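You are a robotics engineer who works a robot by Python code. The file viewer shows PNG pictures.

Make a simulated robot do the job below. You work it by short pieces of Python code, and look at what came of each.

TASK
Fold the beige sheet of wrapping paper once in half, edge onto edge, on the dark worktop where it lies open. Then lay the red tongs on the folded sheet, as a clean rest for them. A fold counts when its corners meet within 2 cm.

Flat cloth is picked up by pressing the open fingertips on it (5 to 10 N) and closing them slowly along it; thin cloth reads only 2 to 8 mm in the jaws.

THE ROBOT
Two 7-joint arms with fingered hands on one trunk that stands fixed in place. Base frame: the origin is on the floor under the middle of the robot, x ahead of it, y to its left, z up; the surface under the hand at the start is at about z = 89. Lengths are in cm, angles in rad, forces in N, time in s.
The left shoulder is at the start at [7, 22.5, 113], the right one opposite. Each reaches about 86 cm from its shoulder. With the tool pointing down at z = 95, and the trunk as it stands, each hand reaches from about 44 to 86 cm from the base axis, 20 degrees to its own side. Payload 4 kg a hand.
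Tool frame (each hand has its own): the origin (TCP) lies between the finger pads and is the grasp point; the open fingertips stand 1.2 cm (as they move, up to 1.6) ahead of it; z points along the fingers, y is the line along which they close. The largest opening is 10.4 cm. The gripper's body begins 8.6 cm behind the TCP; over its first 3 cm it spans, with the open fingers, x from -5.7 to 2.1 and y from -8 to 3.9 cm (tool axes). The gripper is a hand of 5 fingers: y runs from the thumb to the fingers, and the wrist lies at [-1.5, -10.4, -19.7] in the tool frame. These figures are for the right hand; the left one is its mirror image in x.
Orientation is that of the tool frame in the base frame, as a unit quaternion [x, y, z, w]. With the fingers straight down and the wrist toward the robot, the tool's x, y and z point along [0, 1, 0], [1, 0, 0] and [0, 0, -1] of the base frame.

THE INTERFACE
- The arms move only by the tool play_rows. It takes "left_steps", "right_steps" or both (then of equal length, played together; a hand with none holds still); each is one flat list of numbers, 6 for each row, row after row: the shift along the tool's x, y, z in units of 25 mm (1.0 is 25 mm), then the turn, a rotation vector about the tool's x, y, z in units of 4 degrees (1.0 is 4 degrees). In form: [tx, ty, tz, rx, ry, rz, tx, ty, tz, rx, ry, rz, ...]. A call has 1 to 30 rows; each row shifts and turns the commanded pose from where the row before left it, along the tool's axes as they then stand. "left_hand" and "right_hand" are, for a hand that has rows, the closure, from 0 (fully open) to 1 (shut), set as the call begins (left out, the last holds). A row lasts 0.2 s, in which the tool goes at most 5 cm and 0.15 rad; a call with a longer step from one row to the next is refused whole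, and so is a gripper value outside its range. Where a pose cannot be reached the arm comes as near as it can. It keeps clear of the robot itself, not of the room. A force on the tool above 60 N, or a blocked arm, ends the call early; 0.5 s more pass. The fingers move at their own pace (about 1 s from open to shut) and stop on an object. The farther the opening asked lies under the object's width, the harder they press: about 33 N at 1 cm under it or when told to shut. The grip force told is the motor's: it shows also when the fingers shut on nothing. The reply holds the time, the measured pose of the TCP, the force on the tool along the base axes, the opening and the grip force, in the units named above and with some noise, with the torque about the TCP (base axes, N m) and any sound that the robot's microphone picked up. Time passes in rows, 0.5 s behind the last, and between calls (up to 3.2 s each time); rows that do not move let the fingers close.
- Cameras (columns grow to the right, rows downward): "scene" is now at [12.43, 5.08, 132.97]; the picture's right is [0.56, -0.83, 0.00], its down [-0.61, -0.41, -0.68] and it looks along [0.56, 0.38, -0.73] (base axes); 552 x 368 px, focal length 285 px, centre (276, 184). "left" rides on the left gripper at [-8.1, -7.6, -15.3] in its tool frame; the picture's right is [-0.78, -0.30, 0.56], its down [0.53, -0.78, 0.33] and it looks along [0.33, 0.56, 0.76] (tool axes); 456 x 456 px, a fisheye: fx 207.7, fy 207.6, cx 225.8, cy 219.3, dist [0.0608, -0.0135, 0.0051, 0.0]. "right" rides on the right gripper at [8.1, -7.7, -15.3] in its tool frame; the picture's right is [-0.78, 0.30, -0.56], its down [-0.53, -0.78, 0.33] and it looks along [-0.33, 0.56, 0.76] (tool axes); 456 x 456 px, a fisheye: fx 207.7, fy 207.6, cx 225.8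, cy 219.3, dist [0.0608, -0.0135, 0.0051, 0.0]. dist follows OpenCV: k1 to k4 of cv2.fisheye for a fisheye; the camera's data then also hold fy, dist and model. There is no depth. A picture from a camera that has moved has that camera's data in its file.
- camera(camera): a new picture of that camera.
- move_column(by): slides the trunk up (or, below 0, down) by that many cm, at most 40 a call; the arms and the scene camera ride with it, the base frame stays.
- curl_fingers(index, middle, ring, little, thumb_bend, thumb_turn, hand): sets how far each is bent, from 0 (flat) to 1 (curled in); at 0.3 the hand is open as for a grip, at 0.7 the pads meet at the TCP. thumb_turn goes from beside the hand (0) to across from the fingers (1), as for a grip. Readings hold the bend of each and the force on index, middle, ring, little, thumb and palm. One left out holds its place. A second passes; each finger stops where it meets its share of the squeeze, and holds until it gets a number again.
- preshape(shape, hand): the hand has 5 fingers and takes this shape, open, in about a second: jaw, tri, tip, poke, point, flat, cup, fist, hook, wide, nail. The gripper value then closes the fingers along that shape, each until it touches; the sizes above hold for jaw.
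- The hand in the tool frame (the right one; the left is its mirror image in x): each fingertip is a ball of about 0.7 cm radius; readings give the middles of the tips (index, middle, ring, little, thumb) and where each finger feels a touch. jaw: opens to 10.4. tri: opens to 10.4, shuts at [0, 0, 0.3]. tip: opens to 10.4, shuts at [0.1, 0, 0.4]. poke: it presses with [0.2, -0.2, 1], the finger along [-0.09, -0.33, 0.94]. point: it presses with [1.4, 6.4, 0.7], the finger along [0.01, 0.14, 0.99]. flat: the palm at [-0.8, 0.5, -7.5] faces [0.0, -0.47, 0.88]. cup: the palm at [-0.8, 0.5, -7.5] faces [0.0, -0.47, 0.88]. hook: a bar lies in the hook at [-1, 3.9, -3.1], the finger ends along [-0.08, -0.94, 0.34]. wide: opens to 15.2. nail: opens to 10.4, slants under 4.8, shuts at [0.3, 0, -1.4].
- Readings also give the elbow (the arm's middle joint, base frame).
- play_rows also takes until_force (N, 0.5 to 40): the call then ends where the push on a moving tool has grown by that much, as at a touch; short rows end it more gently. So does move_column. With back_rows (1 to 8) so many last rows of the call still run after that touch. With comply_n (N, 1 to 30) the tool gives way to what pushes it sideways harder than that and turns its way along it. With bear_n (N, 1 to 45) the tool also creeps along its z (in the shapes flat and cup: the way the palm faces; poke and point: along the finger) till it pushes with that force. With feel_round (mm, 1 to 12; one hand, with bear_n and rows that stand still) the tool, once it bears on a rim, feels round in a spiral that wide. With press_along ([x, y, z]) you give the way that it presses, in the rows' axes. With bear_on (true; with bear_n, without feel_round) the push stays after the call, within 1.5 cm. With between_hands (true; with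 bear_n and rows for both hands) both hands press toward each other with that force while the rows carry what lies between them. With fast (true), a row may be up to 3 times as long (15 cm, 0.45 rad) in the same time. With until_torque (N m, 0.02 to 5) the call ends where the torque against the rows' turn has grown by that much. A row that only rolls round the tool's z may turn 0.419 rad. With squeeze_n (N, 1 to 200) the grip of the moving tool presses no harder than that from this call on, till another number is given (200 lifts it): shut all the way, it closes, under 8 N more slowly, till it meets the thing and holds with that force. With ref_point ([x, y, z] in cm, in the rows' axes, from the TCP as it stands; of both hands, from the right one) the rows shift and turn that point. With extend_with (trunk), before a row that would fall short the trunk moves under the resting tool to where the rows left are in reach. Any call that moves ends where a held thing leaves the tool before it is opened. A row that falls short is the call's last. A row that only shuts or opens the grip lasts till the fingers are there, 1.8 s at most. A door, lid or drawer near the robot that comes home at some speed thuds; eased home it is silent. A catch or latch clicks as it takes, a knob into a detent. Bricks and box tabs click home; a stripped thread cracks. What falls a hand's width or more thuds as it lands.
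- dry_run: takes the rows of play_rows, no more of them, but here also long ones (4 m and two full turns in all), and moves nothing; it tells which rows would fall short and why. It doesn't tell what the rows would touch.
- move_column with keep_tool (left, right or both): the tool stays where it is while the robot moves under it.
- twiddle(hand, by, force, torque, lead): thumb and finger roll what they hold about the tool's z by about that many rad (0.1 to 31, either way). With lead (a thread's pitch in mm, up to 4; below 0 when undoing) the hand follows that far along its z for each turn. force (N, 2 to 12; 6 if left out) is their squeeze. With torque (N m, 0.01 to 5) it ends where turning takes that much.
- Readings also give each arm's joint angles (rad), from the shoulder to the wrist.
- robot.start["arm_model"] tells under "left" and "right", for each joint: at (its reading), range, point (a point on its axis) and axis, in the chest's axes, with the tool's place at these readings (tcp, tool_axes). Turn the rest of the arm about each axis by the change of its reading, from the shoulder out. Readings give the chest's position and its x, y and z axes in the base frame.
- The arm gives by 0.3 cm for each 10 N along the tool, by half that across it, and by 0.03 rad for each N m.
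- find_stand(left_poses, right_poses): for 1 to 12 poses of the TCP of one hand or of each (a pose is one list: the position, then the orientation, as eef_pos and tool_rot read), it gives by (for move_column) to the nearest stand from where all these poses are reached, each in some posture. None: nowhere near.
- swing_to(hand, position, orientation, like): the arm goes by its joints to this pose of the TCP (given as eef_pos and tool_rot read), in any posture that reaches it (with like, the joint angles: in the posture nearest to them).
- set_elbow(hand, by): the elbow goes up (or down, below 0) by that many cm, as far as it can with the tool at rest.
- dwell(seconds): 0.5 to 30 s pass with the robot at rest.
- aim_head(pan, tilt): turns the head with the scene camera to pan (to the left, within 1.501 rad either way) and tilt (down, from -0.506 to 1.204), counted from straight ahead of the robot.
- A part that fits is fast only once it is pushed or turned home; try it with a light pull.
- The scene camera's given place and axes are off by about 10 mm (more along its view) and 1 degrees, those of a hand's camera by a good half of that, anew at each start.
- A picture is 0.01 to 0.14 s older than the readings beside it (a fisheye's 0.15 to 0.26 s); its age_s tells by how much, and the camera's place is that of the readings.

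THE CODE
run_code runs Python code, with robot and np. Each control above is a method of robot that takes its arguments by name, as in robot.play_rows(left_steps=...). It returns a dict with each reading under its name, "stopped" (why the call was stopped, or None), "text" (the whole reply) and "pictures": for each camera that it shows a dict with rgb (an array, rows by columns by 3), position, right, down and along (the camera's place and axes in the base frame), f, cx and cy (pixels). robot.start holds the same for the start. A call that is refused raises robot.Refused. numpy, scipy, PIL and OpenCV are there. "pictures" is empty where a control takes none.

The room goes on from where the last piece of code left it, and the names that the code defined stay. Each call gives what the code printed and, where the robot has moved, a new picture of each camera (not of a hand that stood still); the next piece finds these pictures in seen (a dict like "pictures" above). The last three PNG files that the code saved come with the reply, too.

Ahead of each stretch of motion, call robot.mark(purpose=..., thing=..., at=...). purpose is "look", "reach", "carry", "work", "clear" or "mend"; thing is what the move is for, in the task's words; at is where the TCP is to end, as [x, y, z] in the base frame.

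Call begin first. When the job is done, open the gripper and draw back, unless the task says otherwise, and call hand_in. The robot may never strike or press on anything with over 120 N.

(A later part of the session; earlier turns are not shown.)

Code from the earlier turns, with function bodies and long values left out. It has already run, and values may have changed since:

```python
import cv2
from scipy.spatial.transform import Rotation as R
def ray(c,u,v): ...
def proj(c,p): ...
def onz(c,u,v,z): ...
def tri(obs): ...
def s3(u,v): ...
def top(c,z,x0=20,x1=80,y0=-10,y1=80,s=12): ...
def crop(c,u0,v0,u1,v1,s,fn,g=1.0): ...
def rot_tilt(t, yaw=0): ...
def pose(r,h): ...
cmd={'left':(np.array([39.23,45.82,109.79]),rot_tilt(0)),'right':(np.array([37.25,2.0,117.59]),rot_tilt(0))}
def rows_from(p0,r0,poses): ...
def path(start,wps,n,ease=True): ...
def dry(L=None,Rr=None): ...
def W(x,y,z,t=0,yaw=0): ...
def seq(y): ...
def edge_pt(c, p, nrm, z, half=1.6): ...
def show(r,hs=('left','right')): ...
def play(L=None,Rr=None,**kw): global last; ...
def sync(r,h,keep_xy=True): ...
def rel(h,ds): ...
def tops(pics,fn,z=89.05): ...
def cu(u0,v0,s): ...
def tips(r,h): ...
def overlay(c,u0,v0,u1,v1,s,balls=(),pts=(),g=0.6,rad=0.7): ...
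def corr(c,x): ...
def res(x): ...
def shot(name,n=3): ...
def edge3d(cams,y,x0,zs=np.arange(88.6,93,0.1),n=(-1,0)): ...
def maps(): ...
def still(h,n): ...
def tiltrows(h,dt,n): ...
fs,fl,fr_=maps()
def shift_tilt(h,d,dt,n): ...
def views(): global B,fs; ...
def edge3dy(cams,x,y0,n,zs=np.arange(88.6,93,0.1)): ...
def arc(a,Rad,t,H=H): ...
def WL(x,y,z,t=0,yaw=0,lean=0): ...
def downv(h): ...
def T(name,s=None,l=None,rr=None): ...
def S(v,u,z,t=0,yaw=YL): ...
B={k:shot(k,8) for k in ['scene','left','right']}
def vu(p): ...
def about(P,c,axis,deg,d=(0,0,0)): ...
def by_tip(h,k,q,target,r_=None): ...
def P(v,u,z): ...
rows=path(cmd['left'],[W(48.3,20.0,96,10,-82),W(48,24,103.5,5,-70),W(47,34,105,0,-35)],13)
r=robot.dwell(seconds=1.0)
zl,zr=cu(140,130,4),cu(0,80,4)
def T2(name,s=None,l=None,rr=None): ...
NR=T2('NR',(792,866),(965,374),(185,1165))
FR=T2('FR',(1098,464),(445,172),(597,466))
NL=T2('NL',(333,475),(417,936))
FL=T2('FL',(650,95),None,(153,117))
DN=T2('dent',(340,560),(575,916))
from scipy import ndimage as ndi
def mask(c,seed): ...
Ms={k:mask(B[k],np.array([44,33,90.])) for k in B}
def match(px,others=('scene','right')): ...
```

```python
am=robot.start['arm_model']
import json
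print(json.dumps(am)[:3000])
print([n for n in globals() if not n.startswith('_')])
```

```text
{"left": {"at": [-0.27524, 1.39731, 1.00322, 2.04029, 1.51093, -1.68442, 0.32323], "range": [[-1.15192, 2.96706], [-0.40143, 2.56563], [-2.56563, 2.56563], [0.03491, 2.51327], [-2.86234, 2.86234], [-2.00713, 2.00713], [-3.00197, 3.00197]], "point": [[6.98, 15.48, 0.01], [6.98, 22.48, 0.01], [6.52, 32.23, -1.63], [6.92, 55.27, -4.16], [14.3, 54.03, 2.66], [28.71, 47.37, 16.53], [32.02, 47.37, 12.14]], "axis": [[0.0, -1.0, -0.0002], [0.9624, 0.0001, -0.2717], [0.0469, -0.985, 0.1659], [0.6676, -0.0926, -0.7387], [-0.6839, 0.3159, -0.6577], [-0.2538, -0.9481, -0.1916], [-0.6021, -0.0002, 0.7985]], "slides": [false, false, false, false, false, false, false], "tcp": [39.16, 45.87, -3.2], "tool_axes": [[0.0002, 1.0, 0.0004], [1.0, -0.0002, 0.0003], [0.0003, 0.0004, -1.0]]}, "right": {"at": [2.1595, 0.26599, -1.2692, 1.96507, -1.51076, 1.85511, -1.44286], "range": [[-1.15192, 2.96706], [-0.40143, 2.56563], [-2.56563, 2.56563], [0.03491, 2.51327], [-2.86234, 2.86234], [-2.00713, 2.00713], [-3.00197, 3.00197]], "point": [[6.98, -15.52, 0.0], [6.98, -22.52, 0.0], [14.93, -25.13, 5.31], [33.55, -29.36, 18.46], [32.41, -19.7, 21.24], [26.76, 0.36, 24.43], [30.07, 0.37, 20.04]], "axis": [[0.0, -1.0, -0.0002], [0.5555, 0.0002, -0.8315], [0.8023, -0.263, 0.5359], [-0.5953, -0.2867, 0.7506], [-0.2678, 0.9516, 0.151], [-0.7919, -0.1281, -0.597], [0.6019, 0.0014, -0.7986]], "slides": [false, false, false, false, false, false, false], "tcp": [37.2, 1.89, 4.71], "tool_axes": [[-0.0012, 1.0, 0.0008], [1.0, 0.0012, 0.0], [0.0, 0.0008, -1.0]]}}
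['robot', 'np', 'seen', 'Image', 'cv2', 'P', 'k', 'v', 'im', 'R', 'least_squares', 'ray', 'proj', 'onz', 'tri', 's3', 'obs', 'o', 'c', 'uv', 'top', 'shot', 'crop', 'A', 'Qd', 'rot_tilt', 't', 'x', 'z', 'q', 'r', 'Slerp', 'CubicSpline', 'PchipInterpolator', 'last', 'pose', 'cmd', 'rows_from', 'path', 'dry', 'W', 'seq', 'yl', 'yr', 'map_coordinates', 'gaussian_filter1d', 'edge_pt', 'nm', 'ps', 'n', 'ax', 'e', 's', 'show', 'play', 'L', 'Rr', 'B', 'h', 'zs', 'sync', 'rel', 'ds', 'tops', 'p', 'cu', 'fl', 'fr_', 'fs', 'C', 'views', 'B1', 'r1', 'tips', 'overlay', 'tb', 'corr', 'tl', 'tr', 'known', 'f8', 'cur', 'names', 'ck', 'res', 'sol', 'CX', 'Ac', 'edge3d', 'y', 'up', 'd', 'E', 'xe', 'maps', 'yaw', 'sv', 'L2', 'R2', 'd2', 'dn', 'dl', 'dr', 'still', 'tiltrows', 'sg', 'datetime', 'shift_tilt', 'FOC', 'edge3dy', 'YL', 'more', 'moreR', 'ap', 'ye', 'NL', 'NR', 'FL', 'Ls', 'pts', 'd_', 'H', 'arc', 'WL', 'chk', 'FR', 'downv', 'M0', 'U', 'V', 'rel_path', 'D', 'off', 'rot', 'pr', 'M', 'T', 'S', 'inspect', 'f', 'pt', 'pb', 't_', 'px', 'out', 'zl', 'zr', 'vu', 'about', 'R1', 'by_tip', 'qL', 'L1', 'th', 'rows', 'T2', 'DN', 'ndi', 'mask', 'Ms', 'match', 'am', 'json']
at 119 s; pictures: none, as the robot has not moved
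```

```python
def FK(h,q,cz=113.1):
    m=am[h]; Rm=np.eye(3); t=np.zeros(3); pts=[]; axs=[]
    for i in range(7):
        p=np.array(m['point'][i]); a=np.array(m['axis'][i]); a/=np.linalg.norm(a)
        pts.append(Rm@p+t); axs.append(Rm@a)
        th=q[i]-m['at'][i]; K=np.array([[0,-a[2],a[1]],[a[2],0,-a[0]],[-a[1],a[0],0]])
        Ri=np.eye(3)+np.sin(th)*K+(1-np.cos(th))*K@K
        t=t+Rm@(p-Ri@p); Rm=Rm@Ri
    o=np.array([0,0,cz])
    return Rm@np.array(m['tcp'])+t+o, Rm@np.array(m['tool_axes']).T, np.array(pts)+o, np.array(axs)
for h in ('left','right'):
    p,Rm,pts,_=FK(h,r[h+'_joint angles'],r['chest position'][2]); print(h,np.round(p,1),r[h+'_eef_pos'],np.round(pts[3],1),r[h+'_elbow'],np.round(pts[5],1),r[h+'_joint angles'])
def IK(h,P_,q0,cz=113.1,it=60):
    rg=np.array(am[h]['range']); q=np.array(q0,float); Rt=P_[1].as_matrix()
    for _ in range(it):
        p,Rm,pts,axs=FK(h,q,cz)
        e=np.r_[(P_[0]-p)/20,R.from_matrix(Rt@Rm.T).as_rotvec()]
        J=np.vstack([np.cross(axs,p-pts).T/20,axs.T])
        mg=np.minimum(q-rg[:,0],rg[:,1]-q); g=np.where(mg<0.35,np.sign(rg.mean(1)-q)*(0.35-mg),0)
        Jp=J.T@np.linalg.inv(J@J.T+1e-3*np.eye(6))
        dq=Jp@e+0.5*(np.eye(7)-Jp@J)@g
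        q=np.clip(q+dq*min(1,0.3/(np.abs(dq).max()+1e-9)),rg[:,0],rg[:,1])
    p,Rm,pts,axs=FK(h,q,cz)
    err=np.linalg.norm(P_[0]-p)+20*R.from_matrix(Rt@Rm.T).magnitude()
    return q,err,np.minimum(q-rg[:,0],rg[:,1]-q),pts
def G(x,y,z,t,yaw,lean=0):
    """tilt t about the (horizontal) tool-x line; lean about the closing axis (lean>0: top of hand toward tool -x)"""
    return (np.array([x,y,z],float),rot_tilt(t,yaw)*R.from_euler('y',lean,degrees=True))
print(G(0,0,0,0,0,30)[1].apply([0,0,-1]))
qR=r['right_joint angles']; qLf=r['left_joint angles']
for (x,y,z) in ((38,22,92.5),(38,30,104),(39,42,91)):
  for t in (30,0,-15):
    o=[]
    for yaw in (75,90):
      for lean in (-35,-15,0,20):
        q,err,mg,pts=IK('right',G(x,y,z,t,yaw,lean),qR,it=50)
        o.append(f"{yaw}/{lean}:{'ok' if err<0.3 else 'X'} m{mg.min():.2f}j{mg.argmin()+1}")
    print((x,y,z),t,' | '.join(o))
```

```text
left [ 47.   33.9 105.3] [46.97, 33.94, 105.2] [ 14.9  54.5 111.5] [15.04, 54.73, 111.58] [ 39.4  41.  125.1] [1.183, 1.368, -0.738, 1.953, 1.693, -1.379, -0.037]
right [53.6 11.4 93.8] [53.68, 11.51, 93.7] [ 38.3 -30.9 106.8] [38.37, -30.66, 106.66] [ 44.4  -0.6 110.3] [1.361, 0.316, -1.417, 1.778, -2.321, 1.127, -1.513]
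[ 0.   -0.5   0.87]
(38, 22, 92.5) 30 75/-35:X m0.00j5 | 75/-15:X m0.00j5 | 75/0:ok m0.31j5 | 75/20:ok m0.57j2 | 90/-35:X m0.00j5 | 90/-15:ok m0.29j5 | 90/0:ok m0.55j5 | 90/20:ok m0.34j3
(38, 22, 92.5) 0 75/-35:ok m0.19j2 | 75/-15:ok m0.30j2 | 75/0:ok m0.37j2 | 75/20:ok m0.14j7 | 90/-35:ok m0.29j2 | 90/-15:ok m0.31j2 | 90/0:X m0.00j7 | 90/20:X m0.00j7
(38, 22, 92.5) -15 75/-35:ok m0.07j2 | 75/-15:ok m0.15j2 | 75/0:ok m0.21j2 | 75/20:ok m0.15j7 | 90/-35:ok m0.13j2 | 90/-15:ok m0.05j7 | 90/0:X m0.00j7 | 90/20:X m0.00j7
(38, 30, 104) 30 75/-35:ok m0.09j2 | 75/-15:ok m0.27j5 | 75/0:ok m0.36j2 | 75/20:ok m0.16j7 | 90/-35:ok m0.06j5 | 90/-15:ok m0.36j2 | 90/0:ok m0.08j7 | 90/20:X m0.00j7
(38, 30, 104) 0 75/-35:X m0.00j2 | 75/-15:ok m0.07j2 | 75/0:ok m0.12j2 | 75/20:ok m0.12j7 | 90/-35:ok m0.08j2 | 90/-15:ok m0.02j7 | 90/0:X m0.00j7 | 90/20:X m0.00j7
(38, 30, 104) -15 75/-35:X m0.00j2 | 75/-15:X m0.00j2 | 75/0:X m0.00j2 | 75/20:X m0.00j2 | 90/-35:X m0.00j2 | 90/-15:X m0.00j2 | 90/0:X m0.00j2 | 90/20:X m0.00j2
(39, 42, 91) 30 75/-35:X m0.00j2 | 75/-15:X m0.00j2 | 75/0:X m0.00j2 | 75/20:X m0.00j2 | 90/-35:X m0.00j2 | 90/-15:ok m0.00j2 | 90/0:X m0.00j2 | 90/20:X m0.00j2
(39, 42, 91) 0 75/-35:X m0.00j2 | 75/-15:X m0.00j2 | 75/0:X m0.00j2 | 75/20:X m0.00j2 | 90/-35:X m0.00j2 | 90/-15:X m0.00j2 | 90/0:X m0.00j2 | 90/20:X m0.00j2
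(39, 42, 91) -15 75/-35:X m0.00j2 | 75/-15:X m0.00j2 | 75/0:X m0.00j2 | 75/20:X m0.00j2 | 90/-35:X m0.00j2 | 90/-15:X m0.00j2 | 90/0:X m0.00j2 | 90/20:X m0.00j2
at 119 s; pictures: none, as the robot has not moved
```

```python
def scan(h,poses,q0,cz=113.1,n=3,verbose=True):
    q=np.array(q0); prev=pose(r,h); out=[]
    for P_ in poses:
        for w in path(prev,[P_],n,ease=False): q,err,mg,pts=IK(h,w,q,cz,it=25)
        prev=P_
        print(h,np.round(P_[0],1),'err %.2f'%err,'margin %.2f j%d'%(mg.min(),mg.argmin()+1),'q',np.round(q,2),'elbow',np.round(pts[3]),'wrist',np.round(pts[5]))
    return q
for ln in (-25,-35):
    PR=[G(39,18,98,25,80,ln),G(38.7,23.3,92.8,30,92,ln),G(38.2,20,93.5,30,90,ln),G(38.2,-1,93,30,90,ln),G(38.2,8,103,10,90,ln),G(38.2,18,102,0,90,ln),G(38.2,25,91,-10,90,ln)]
    scan('right',PR,qR); print(dry(None,PR))
PL=[G(53.5,21.5,100,-20,-105,12),G(54.5,23.5,94.2,-25,-110,12),G(57.8,20,93.5,-30,-90,12),G(57.8,-1,93,-30,-90,12),G(57.8,8,103,-10,-90,12),G(57.8,18,102,0,-90,12),G(57.8,25,91,10,-90,12)]
scan('left',PL,qLf); print(dry(PL,None))
```

```text
right [39. 18. 98.] err 0.01 margin 0.12 j5 q [ 1.49  0.2  -1.61  2.18 -2.74  1.02 -2.28] elbow [ 40. -27. 111.] wrist [ 29.   2. 110.]
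right [38.7 23.3 92.8] err 0.01 margin 0.09 j5 q [ 1.1   0.15 -1.47  1.98 -2.77  0.74 -2.73] elbow [ 36. -26.  98.] wrist [ 32.   5. 104.]
right [38.2 20.  93.5] err 0.01 margin 0.08 j5 q [ 1.06  0.24 -1.43  2.1  -2.78  0.81 -2.73] elbow [ 36. -28.  97.] wrist [ 31.   2. 104.]
right [38.2 -1.  93. ] err 0.01 margin 0.09 j4 q [ 1.27  1.02 -1.64  2.43 -2.65  0.33 -2.77] elbow [ 25. -50. 107.] wrist [ 31. -19. 104.]
right [ 38.2   8.  103. ] err 0.00 margin 0.23 j4 q [ 1.97  0.48 -1.7   2.28 -2.04  0.73 -2.66] elbow [ 35. -36. 124.] wrist [ 31.  -5. 119.]
right [ 38.2  18.  102. ] err 0.00 margin 0.33 j7 q [ 2.09  0.04 -1.75  1.95 -1.84  0.78 -2.68] elbow [ 36. -22. 129.] wrist [ 31.   8. 121.]
right [38.2 25.  91. ] err 0.00 margin 0.11 j2 q [ 1.82 -0.29 -1.82  1.61 -1.93  0.93 -2.77] elbow [ 37. -11. 120.] wrist [ 31.  18. 111.]
every row is in reach
right fingertips at the last pose, as now bent (base frame): [[37.6, 31.6, 89.7], [36.7, 25.2, 96.5], [37.9, 25.1, 97.7], [38.7, 25.2, 98.5], [38.1, 18.2, 92.4]]
right [39. 18. 98.] err 1.38 margin 0.00 j5 q [ 1.78  0.06 -1.86  2.21 -2.86  1.14 -1.92] elbow [ 39. -23. 120.] wrist [ 26.   3. 109.]
right [38.7 23.3 92.8] err 6.23 margin 0.00 j5 q [ 0.96  0.11 -1.44  2.03 -2.86  0.88 -2.78] elbow [ 34. -24.  94.] wrist [ 29.   5. 103.]
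right [38.2 20.  93.5] err 6.81 margin 0.00 j5 q [ 0.94  0.19 -1.42  2.15 -2.86  0.95 -2.78] elbow [ 34. -27.  94.] wrist [ 28.   2. 103.]
right [38.2 -1.  93. ] err 0.01 margin 0.01 j4 q [ 0.85  0.99 -1.29  2.5  -2.83  0.51 -2.89] elbow [ 22. -49. 100.] wrist [ 28. -19. 103.]
right [ 38.2   8.  103. ] err 0.00 margin 0.14 j4 q [ 1.75  0.45 -1.53  2.37 -2.29  1.02 -2.65] elbow [ 37. -35. 119.] wrist [ 28.  -5. 118.]
right [ 38.2  18.  102. ] err 0.00 margin 0.34 j7 q [ 1.89  0.03 -1.61  2.03 -2.13  1.07 -2.66] elbow [ 38. -21. 124.] wrist [ 28.   8. 119.]
right [38.2 25.  91. ] err 0.00 margin 0.10 j2 q [ 1.73 -0.3  -1.78  1.69 -2.2   1.09 -2.73] elbow [ 38. -11. 118.] wrist [ 28.  18. 110.]
right hand would fall short: row 1, 2, 3, 4, 5 (row 1: joint 5 at its end (1 is at the shoulder); short by 1.6 cm and 0.14 rad; another posture of the arm reaches the last pose; with extend_with the robot looks for a place from which the rows are in reach)
right fingertips at the last pose, as now bent (base frame): [[37.6, 31.6, 89.6], [35.8, 25.1, 96.2], [36.7, 25.1, 97.5], [37.4, 25.2, 98.5], [38.1, 18.2, 92.4]]
left [ 53.5  21.5 100. ] err 0.00 margin 0.34 j6 q [ 1.4   0.8  -1.05  1.68  1.65 -1.67 -1.06] elbow [ 31.  45. 110.] wrist [ 52.  25. 122.]
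left [54.5 23.5 94.2] err 0.00 margin 0.40 j6 q [ 1.31  0.82 -1.11  1.68  1.55 -1.61 -1.21] elbow [ 30.  45. 108.] wrist [ 52.  26. 116.]
left [57.8 20.  93.5] err 0.00 margin 0.39 j6 q [ 1.37  0.64 -1.19  1.56  1.36 -1.61 -0.83] elbow [ 34.  41. 108.] wrist [ 55.  19. 116.]
left [57.8 -1.  93. ] err 0.00 margin 0.41 j6 q [ 1.43  0.12 -1.28  1.27  1.26 -1.59 -0.59] elbow [ 40.  24. 109.] wrist [ 55.  -2. 115.]
left [ 57.8   8.  103. ] err 0.00 margin 0.43 j6 q [ 1.43  0.46 -0.99  1.48  1.51 -1.57 -0.69] elbow [ 37.  36. 110.] wrist [ 55.  15. 124.]
left [ 57.8  18.  102. ] err 0.00 margin 0.49 j6 q [ 1.28  0.72 -0.84  1.51  1.69 -1.52 -0.91] elbow [ 32.  43. 107.] wrist [ 55.  28. 122.]
left [57.8 25.  91. ] err 0.00 margin 0.65 j6 q [ 0.96  0.87 -0.74  1.43  1.84 -1.35 -1.28] elbow [ 26.  47. 102.] wrist [ 55.  39. 109.]
every row is in reach
left fingertips at the last pose, as now bent (base frame): [[57.2, 19.3, 91.5], [58.9, 19.2, 91.8], [60.5, 19.2, 92.5], [61.6, 20.0, 94.5], [57.8, 30.8, 89.8]]
at 119 s; pictures: scene
```

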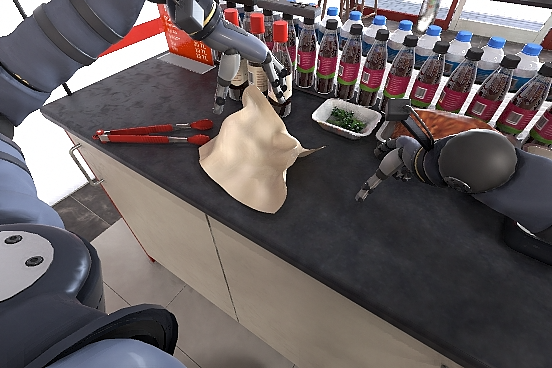

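```python
HS=np.array([[0.6,3,0.3,1],[0,-3,0.2,1],[0.6,4,-4,1.2],[-1.1,2,-4,1.2],[-2.8,1.8,-4.3,1.2],[-4.3,1.5,-5.5,1.2],
 [0.7,2.5,-8,1.5],[-1.1,2.5,-8,1.5],[-2.9,2.3,-8.3,1.5],[-4.5,2,-9,1.5],[0,-4,-4,1.2],[0,-4.5,-7.5,1.8],
 [0,-1,-10.5,2.6],[-3.5,-1,-10.5,2.6],[0,-4.5,-12.5,2.6],[-3.5,-4.5,-12.5,2.6],[-1.5,-7,-15.5,4],[-1.5,-10.4,-19.7,5.5],[8.6,-8.6,-16.5,2.8],[4,-9,-17,1.5]])
def spheres(h,P_,q):
    s=HS.copy()
    if h=='left': s[:,0]*=-1
    c=P_[0]+P_[1].apply(s[:,:3]); pts=FK(h,q,r['chest position'][2])[2]
    fa=np.array([pts[5]+(pts[3]-pts[5])*t for t in np.linspace(0.15,1,7)])
    return np.vstack([c,fa]),np.r_[s[:,3],[5.5]*7]
def clear(L,Rr):
    n=max(len(L or []),len(Rr or [])); L=L or [cmd['left']]*n; Rr=Rr or [cmd['right']]*n
    ql,qr=r['left_joint angles'],r['right_joint angles']; out=[]; cz=r['chest position'][2]
    for a,b in zip(L,Rr):
        ql,el,ml,_=IK('left',a,ql,cz,it=12); qr,er,mr,_=IK('right',b,qr,cz,it=12)
        ca,ra=spheres('left',a,ql); cb,rb=spheres('right',b,qr)
        D_=np.linalg.norm(ca[:,None]-cb[None],axis=-1)-ra[:,None]-rb[None]
        out.append((round(float(D_.min()),1),round(float(min((ca[:,2]-ra)[2:].min(),(cb[:,2]-rb)[2:].min())),1)))
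    print('gap between the arms:',[o[0] for o in out],'\nlowest non-tip part:',min(o[1] for o in out))
def back(P_,d): return (P_[0]-d*P_[1].apply([0,0,1.]),P_[1])
QR=np.array([38.7,23.4,92.5]); QL=np.array([54.5,23.6,93.9])
GR=back(G(*QR,30,92,-20),0.4); GL=back(G(*QL,-25,-110,12),0.4)
L=path(cmd['left'],[G(51,26,104,-15,-85,8),back(GL,5.5)],15)
Rr=path(cmd['right'],[G(42,13,97.5,20,60,-5),back(GR,5.5)],15)
print(dry(L,Rr)); clear(L,Rr); clear([GL],[GR])
```

```text
every row is in reach
left fingertips at the last pose, as now bent (base frame): [[50.3, 17.2, 96.3], [51.8, 16.3, 96.5], [53.2, 15.4, 97.0], [54.0, 14.6, 99.2], [54.4, 26.7, 101.5]]
right fingertips at the last pose, as now bent (base frame): [[36.0, 26.3, 100.6], [35.9, 16.9, 101.8], [37.2, 16.2, 102.5], [38.1, 15.9, 103.2], [36.9, 14.3, 94.0]]
gap between the arms: [17.4, 16.8, 16.5, 14.2, 11.9, 9.9, 8.5, 8.0, 8.1, 8.3, 7.4, 6.9, 6.5, 6.6, 6.9] 
lowest non-tip part: 95.7
gap between the arms: [7.1] 
lowest non-tip part: 92.9
at 119 s; pictures: scene
```

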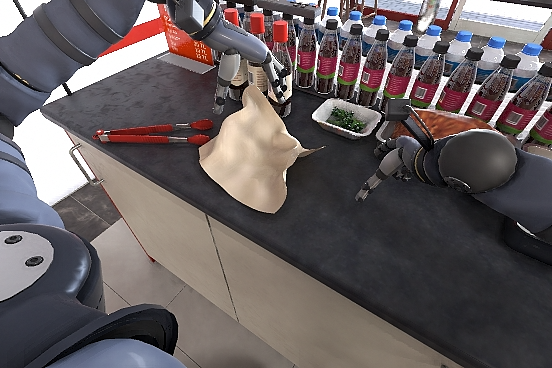

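```python
robot.mark(purpose='reach',thing='beige sheet of wrapping paper',at=[float(x) for x in GR[0]])
r=robot.preshape(shape='tip',hand='right')
r=robot.preshape(shape='tip',hand='left')
show(r,['left','right'])
r=play(L,Rr,left_hand=0.52,right_hand=0.52)
show(r,['left','right'])
FOC=np.array([47,26,94.])
views()
```

```text
t 121.2 stopped None
left pos [ 46.97  33.94 105.2 ] cmd [ 47.  34. 105.] roterr deg [ 0.41  0.21 -0.13] F [-0.8, -0.1, 0.3] M [-0.02, -0.01, 0.02] w 10.41 gf 0.1
   ff [0.0, 0.0, 0.0, 0.0, 0.0, 0.0] tips [[-0.01, 5.78, 0.21], [0.92, -0.41, -4.61], [2.52, -0.71, -5.31], [3.58, -0.94, -5.65], [0.03, -5.92, 0.23]] elbow [15.04, 54.73, 111.58]
right pos [53.68 11.51 93.7 ] cmd [53.5 11.5 94. ] roterr deg [-0.02 -0.11 -0.01] F [0.0, -0.3, 0.2] M [-0.02, -0.01, -0.02] w 9.29 gf 0.0
   ff [0.0, 0.0, 0.0, 0.0, 0.0, 0.0] tips [[-0.01, 5.76, 0.19], [-0.94, -0.32, -4.72], [-2.47, -0.7, -5.53], [-3.6, -0.83, -6.17], [0.0, -6.0, 0.11]] elbow [38.37, -30.66, 106.66]
t 125.5 stopped None
left pos [52.43 21.75 98.99] cmd [52.51 21.73 99.13] roterr deg [0.49 0.4  0.37] F [-0.4, -0.1, 0.0] M [0.01, -0.02, -0.03] w 4.78 gf 0.1
   ff [0.0, 0.1, 0.0, 0.0, 0.0, 0.0] tips [[-0.02, 3.11, 0.39], [0.93, -0.39, -4.73], [2.54, -0.72, -5.54], [3.57, -0.75, -6.16], [0.06, -3.29, 0.25]] elbow [31.23, 44.37, 108.7]
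right pos [36.85 20.47 97.17] cmd [36.78 20.56 97.3 ] roterr deg [ 0.26 -0.11  0.05] F [0.5, -0.6, -0.2] M [0.01, 0.02, -0.01] w 5.05 gf 0.0
   ff [0.0, 0.0, 0.1, 0.0, 0.0, 0.0] tips [[0.01, 3.21, 0.41], [-0.99, -0.37, -4.64], [-2.47, -0.7, -5.53], [-3.61, -0.75, -6.1], [0.03, -3.28, 0.27]] elbow [39.3, -28.45, 110.28]
at 126 s; pictures: scene, right, left, a.png, b.png, c.png
```

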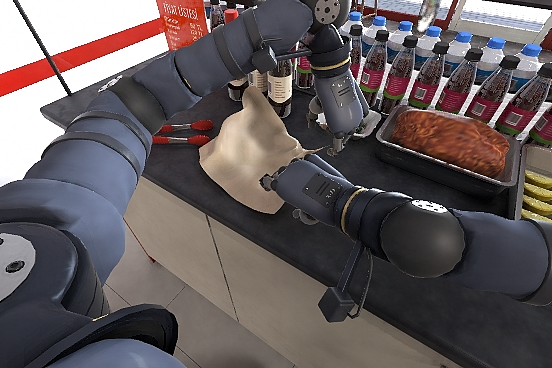

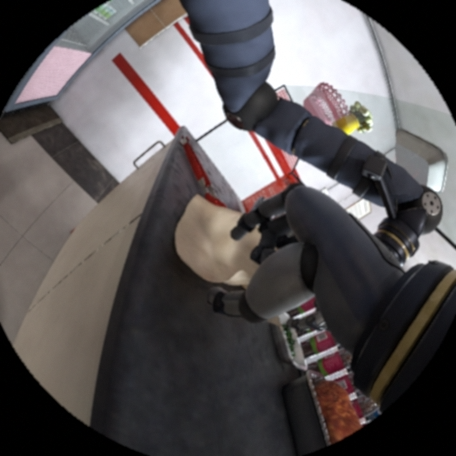

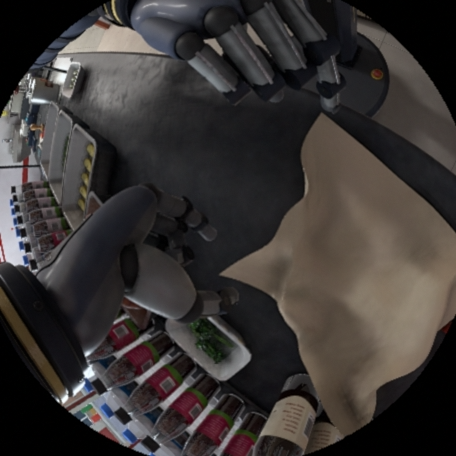

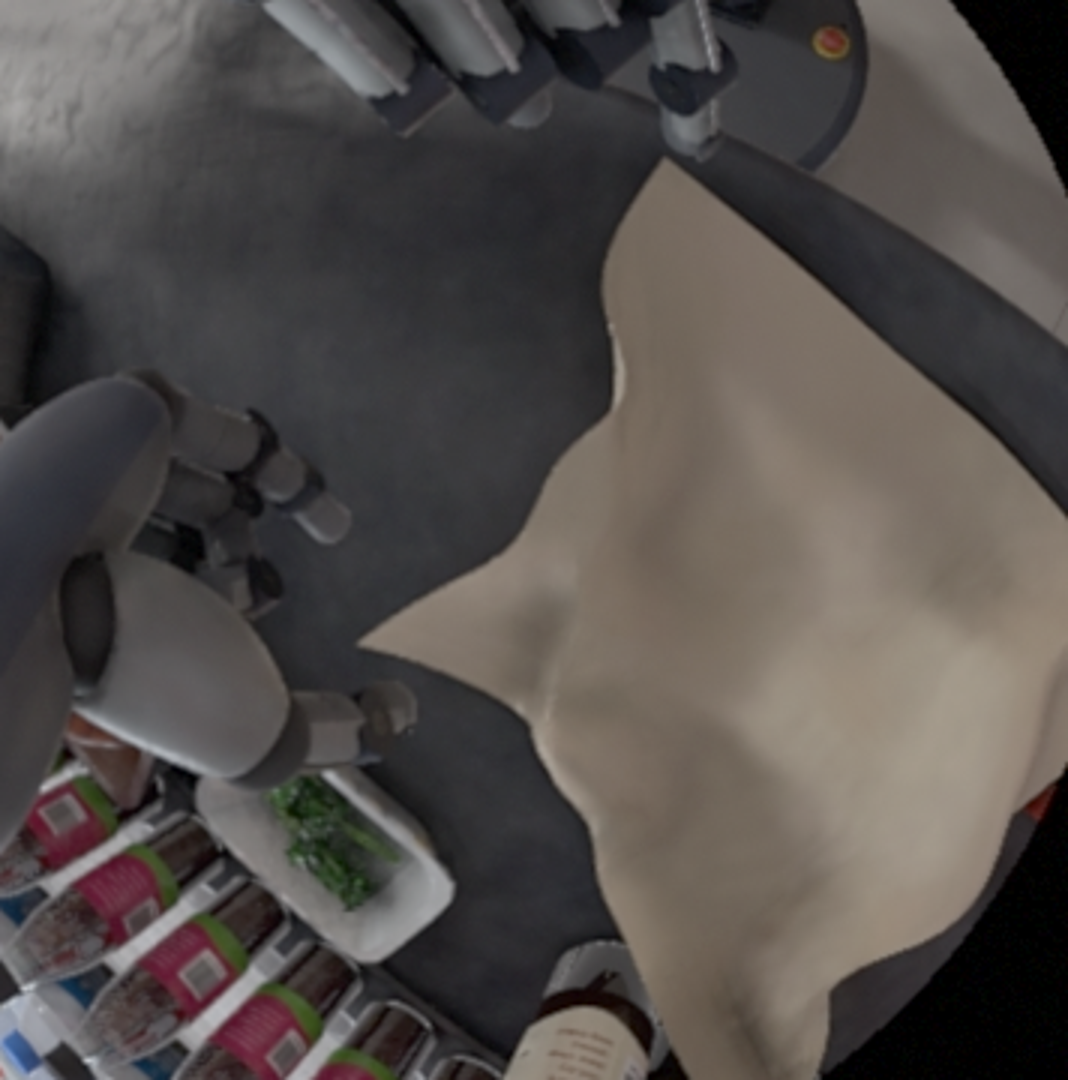

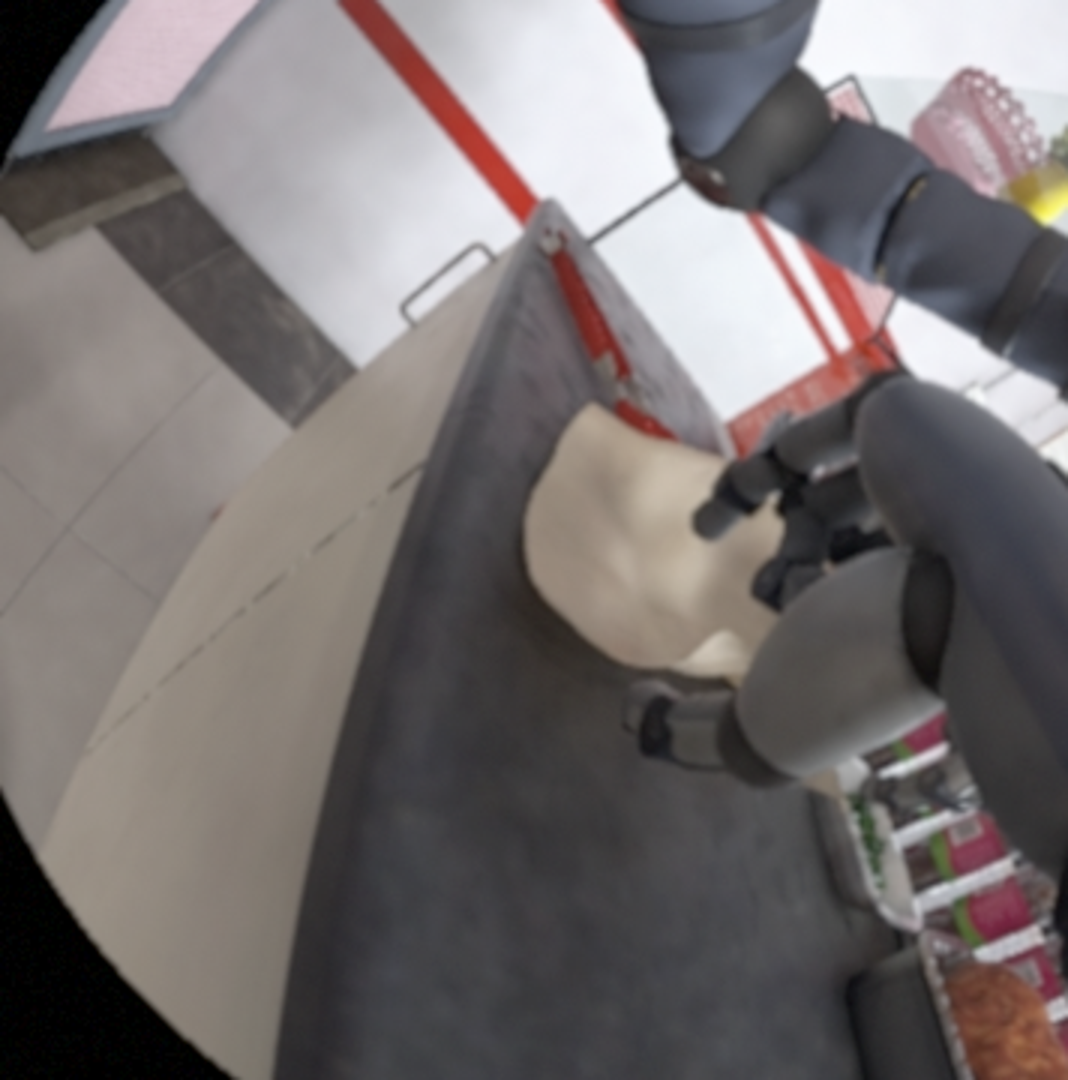

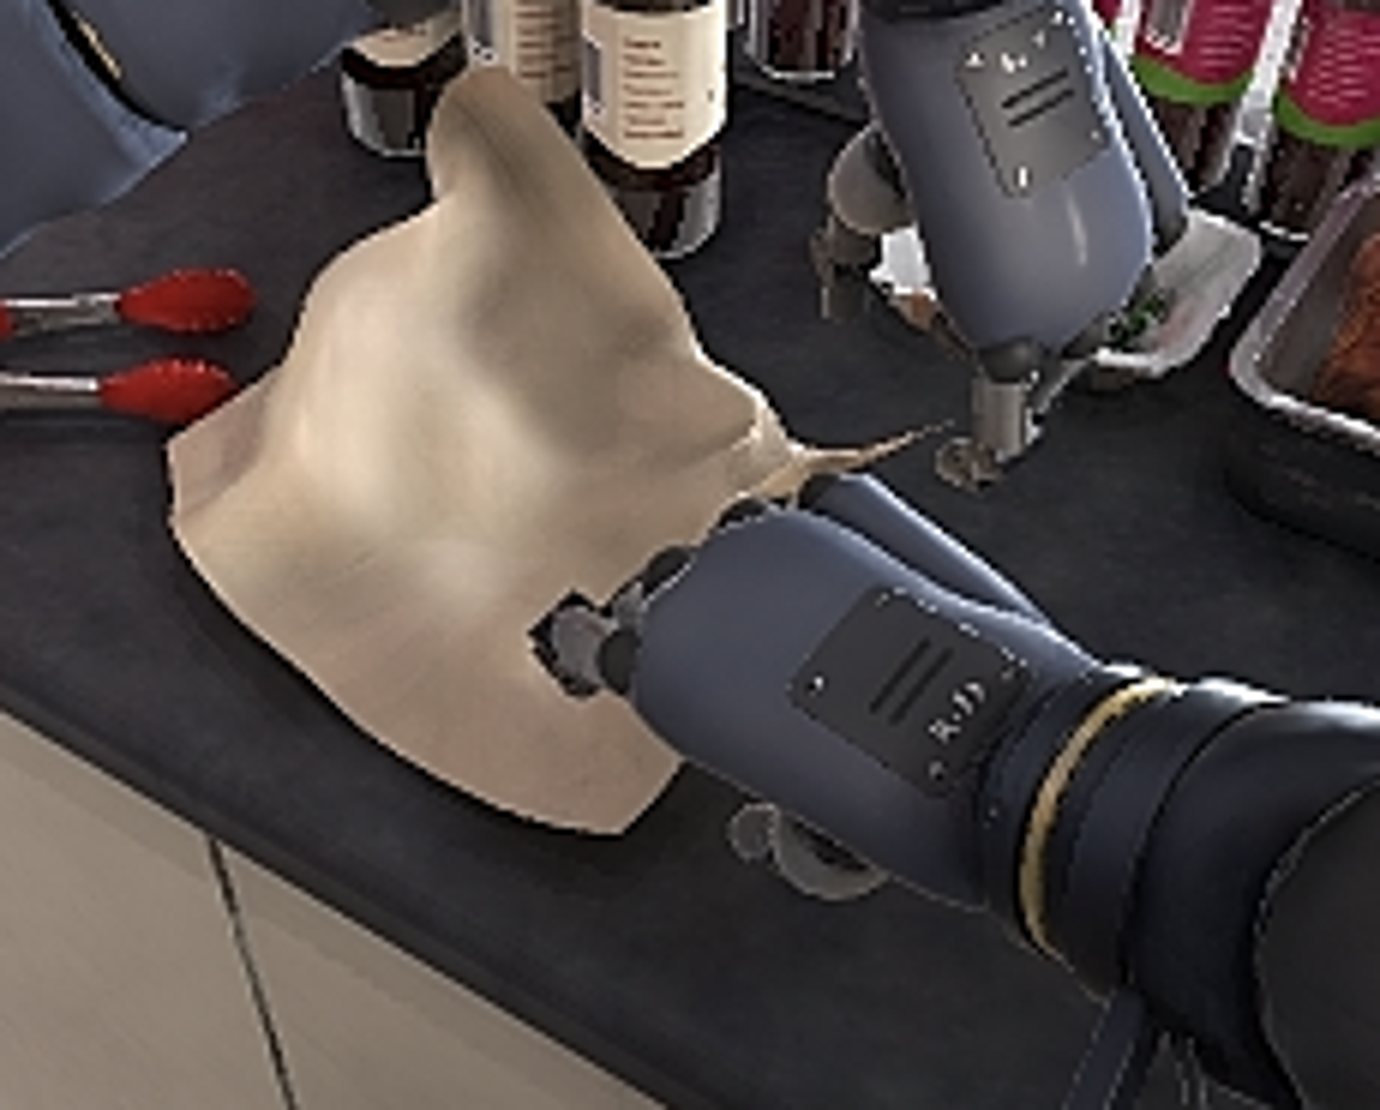

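```python
NR2=T('NR',(622,834),(665,157),None); FR2=T('FR',(955,424),(357,643),None)
for k,f_ in (('left',fl),('right',fr_),('scene',fs)):
    o=np.array(f_(0,0)); s=1/(np.array(f_(1,0))[0]-o[0])
    print(k,{n:np.round((proj(B[k],q)-o)*s).tolist() for n,q in dict(NR=NR,FR=FR,QR=QR,QL=QL).items()})
def onplane(c,px,p0,n):
    d=ray(c,*px); return c['position']+d*((p0-c['position'])@n)/(d@n)
n_=np.array([0.3,0.6,0.74])
for px in ((420,600),(505,552),(440,672),(520,715)):
    q=onplane(B['left'],fl(*px),FR2,n_); print(px,np.round(q,1),np.round((q-FR2)/np.linalg.norm(q-FR2),2),round(np.linalg.norm(q-FR2),1))
n_=np.array([-0.17,0.54,0.82])
for px in ((620,222),(603,280),(720,200),(780,250)):
    q=onplane(B['left'],fl(*px),NR2,n_); print(px,np.round(q,1),np.round((q-NR2)/np.linalg.norm(q-NR2),2),round(np.linalg.norm(q-NR2),1))
```

```text
NR [36.66 22.02 92.58] v,u -11.9 6.4 err [[np.float64(0.2), np.float64(-0.0)], [np.float64(0.3), np.float64(-0.1)]]
FR [57.   21.41 94.45] v,u 8.2 3.1 err [[np.float64(0.6), np.float64(-0.7)], [np.float64(1.4), np.float64(-0.8)]]
left {'NR': [665.0, 144.0], 'FR': [371.0, 631.0], 'QR': [676.0, 230.0], 'QL': [441.0, 625.0]}
right {'NR': [571.0, 618.0], 'FR': [837.0, 787.0], 'QR': [601.0, 625.0], 'QL': [803.0, 753.0]}
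scene {'NR': [621.0, 834.0], 'FR': [942.0, 424.0], 'QR': [623.0, 770.0], 'QL': [868.0, 449.0]}
(420, 600) [53.7 22.6 94.8] [-0.93  0.34  0.1 ] 3.6
(505, 552) [50.2 24.3 94.9] [-0.92  0.39  0.06] 7.4
(440, 672) [57.6 24.3 91.8] [ 0.16  0.73 -0.66] 4.0
(520, 715) [59.5 28.2 87.9] [ 0.26  0.7  -0.67] 9.7
(620, 222) [39.4 21.8 93.3] [ 0.97 -0.06  0.24] 2.9
(603, 280) [41.3 22.3 93.4] [0.98 0.05 0.17] 4.8
(720, 200) [36.9 24.  91.3] [ 0.08  0.84 -0.54] 2.4
(780, 250) [37.  26.6 89.7] [ 0.07  0.84 -0.54] 5.4
at 126 s; pictures: none, as the robot has not moved
```

```python
QR=np.array([38.9,23.35,92.4]); QL=np.array([54.8,23.6,93.8])
GR=back(G(*QR,30,92,-20),0.4); GL=back(G(*QL,-25,-110,12),0.4)
robot.mark(purpose='reach',thing='beige sheet of wrapping paper',at=[float(x) for x in GR[0]])
r=play(path(cmd['left'],[GL],6),path(cmd['right'],[GR],6))
show(r,['left','right'])
views()
```

```text
t 127.2 stopped None
left pos [54.74 23.5  94.25] cmd [54.67 23.47 94.15] roterr deg [0.49 0.4  0.37] F [-0.6, 0.3, 0.4] M [0.02, -0.03, -0.02] w 4.78 gf 0.2
   ff [0.0, 0.0, 0.0, 0.0, 0.1, 0.0] tips [[-0.02, 3.11, 0.39], [0.93, -0.39, -4.73], [2.54, -0.72, -5.54], [3.57, -0.75, -6.16], [0.06, -3.29, 0.25]] elbow [30.72, 44.61, 106.43]
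right pos [38.86 23.05 92.67] cmd [38.77 23.16 92.73] roterr deg [ 0.26 -0.11  0.05] F [0.1, 0.2, 0.3] M [0.0, 0.0, 0.01] w 5.05 gf 0.1
   ff [0.0, 0.0, 0.1, 0.0, 0.0, 0.0] tips [[0.01, 3.21, 0.41], [-0.99, -0.37, -4.64], [-2.47, -0.7, -5.53], [-3.61, -0.75, -6.1], [0.03, -3.28, 0.27]] elbow [38.94, -26.51, 105.38]
at 127 s; pictures: scene, right, left, a.png, b.png, c.png
```

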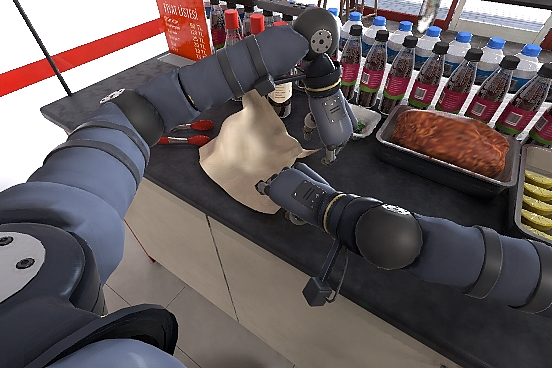

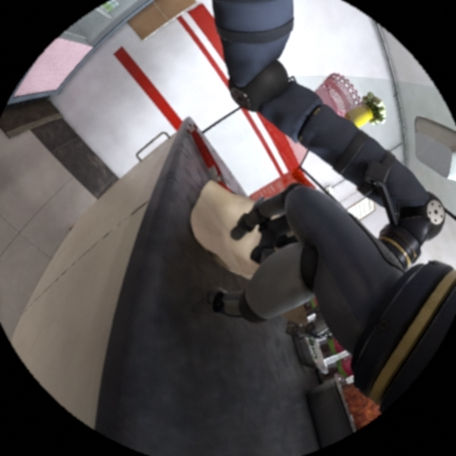

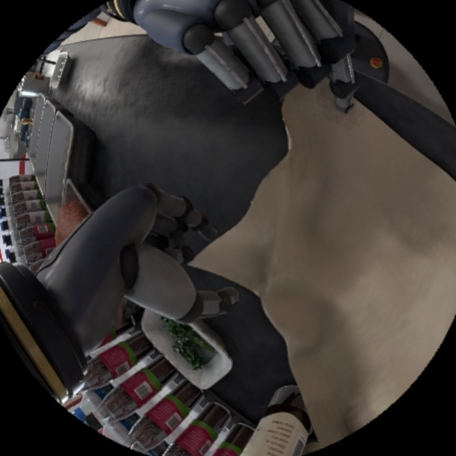

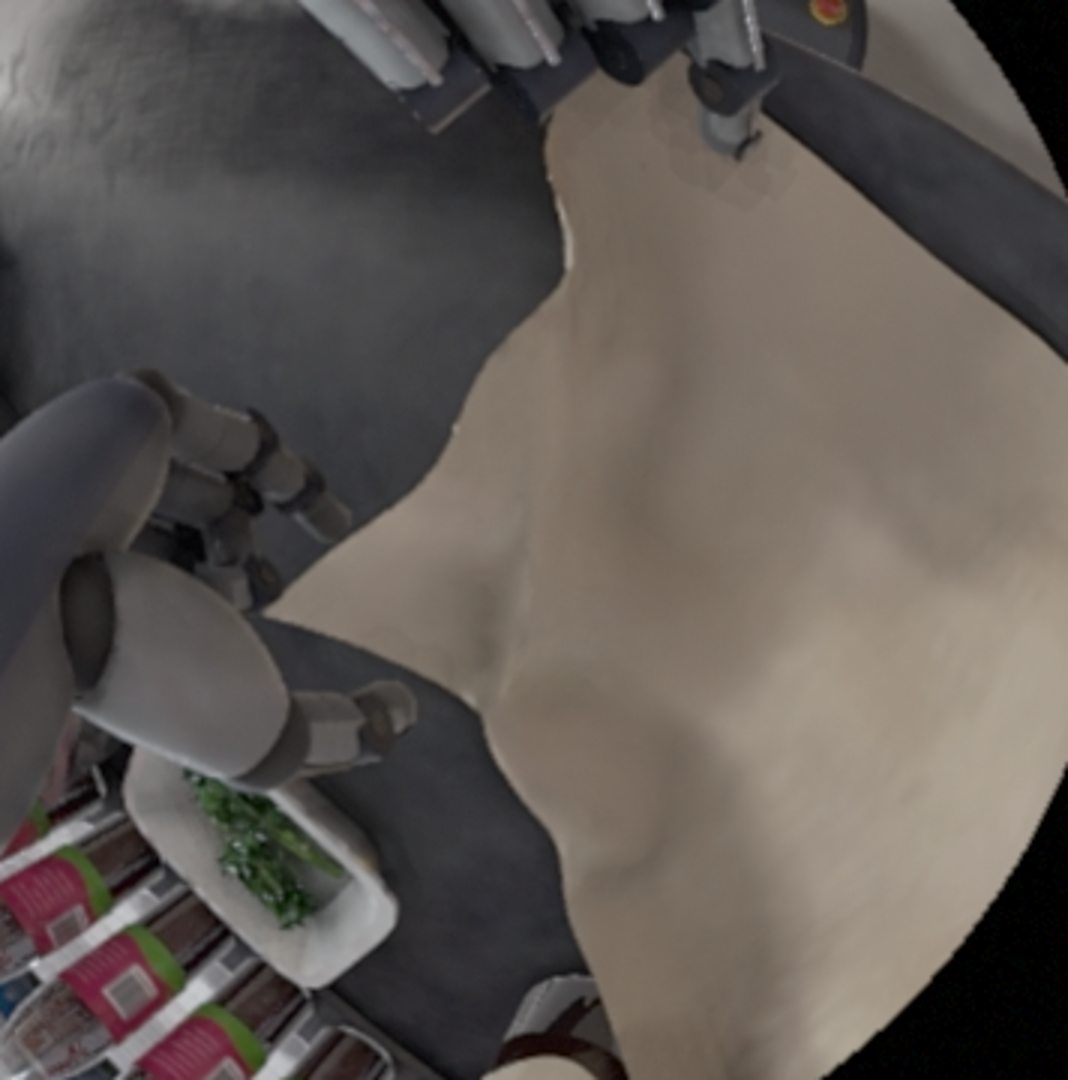

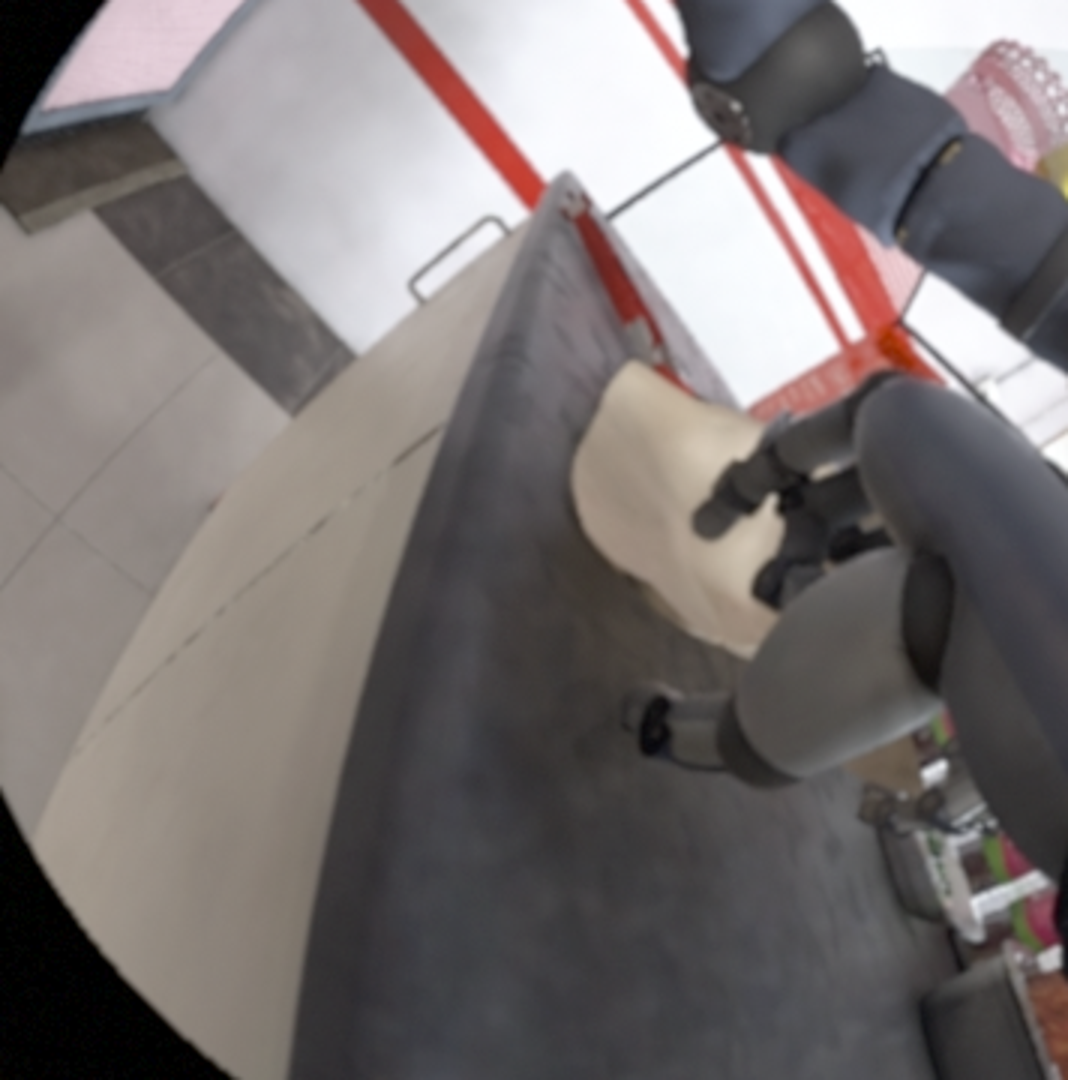

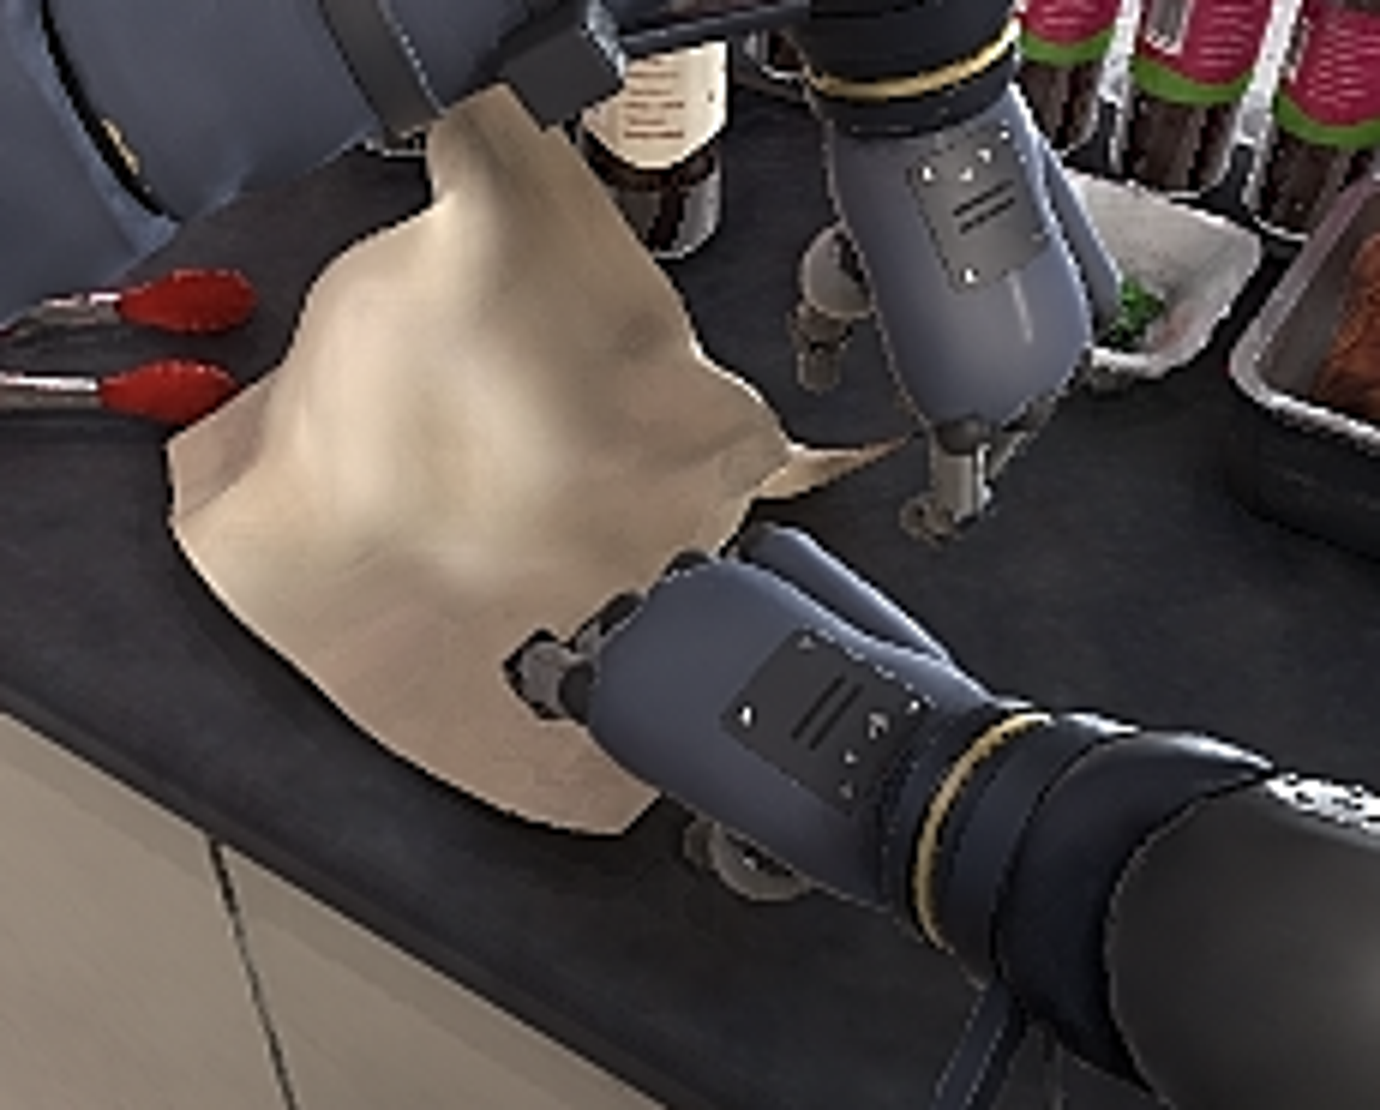

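```python
robot.mark(purpose='reach',thing='beige sheet of wrapping paper',at=[float(x) for x in GR[0]])
r=play(still('left',1),still('right',1),left_hand=1.0,right_hand=1.0,squeeze_n=15)
show(r,['left','right'])
views()
```

```text
t 129.7 stopped None
left pos [54.75 23.51 94.24] cmd [54.67 23.47 94.15] roterr deg [0.49 0.4  0.37] F [-0.4, -0.4, 0.3] M [0.02, 0.01, 0.03] w 0.0 gf 15.3
   ff [0.1, 0.1, 0.1, 0.0, 0.0, 0.0] tips [[-0.06, 0.59, 0.52], [0.87, -0.5, -4.88], [2.43, -0.68, -5.59], [3.57, -0.74, -6.31], [0.04, -0.61, 0.44]] elbow [30.72, 44.61, 106.43]
right pos [38.88 23.05 92.65] cmd [38.77 23.16 92.73] roterr deg [ 0.26 -0.11  0.05] F [-0.7, -0.1, 0.7] M [0.01, 0.01, 0.01] w 0.02 gf 8.9
   ff [0.0, 0.1, 0.1, 0.1, 0.0, 0.1] tips [[0.11, 0.55, 0.46], [-0.99, -0.37, -4.64], [-2.47, -0.7, -5.53], [-3.61, -0.75, -6.1], [-0.07, -0.76, 0.45]] elbow [38.94, -26.51, 105.38]
at 132 s; pictures: scene, right, left, a.png, b.png, c.png
```

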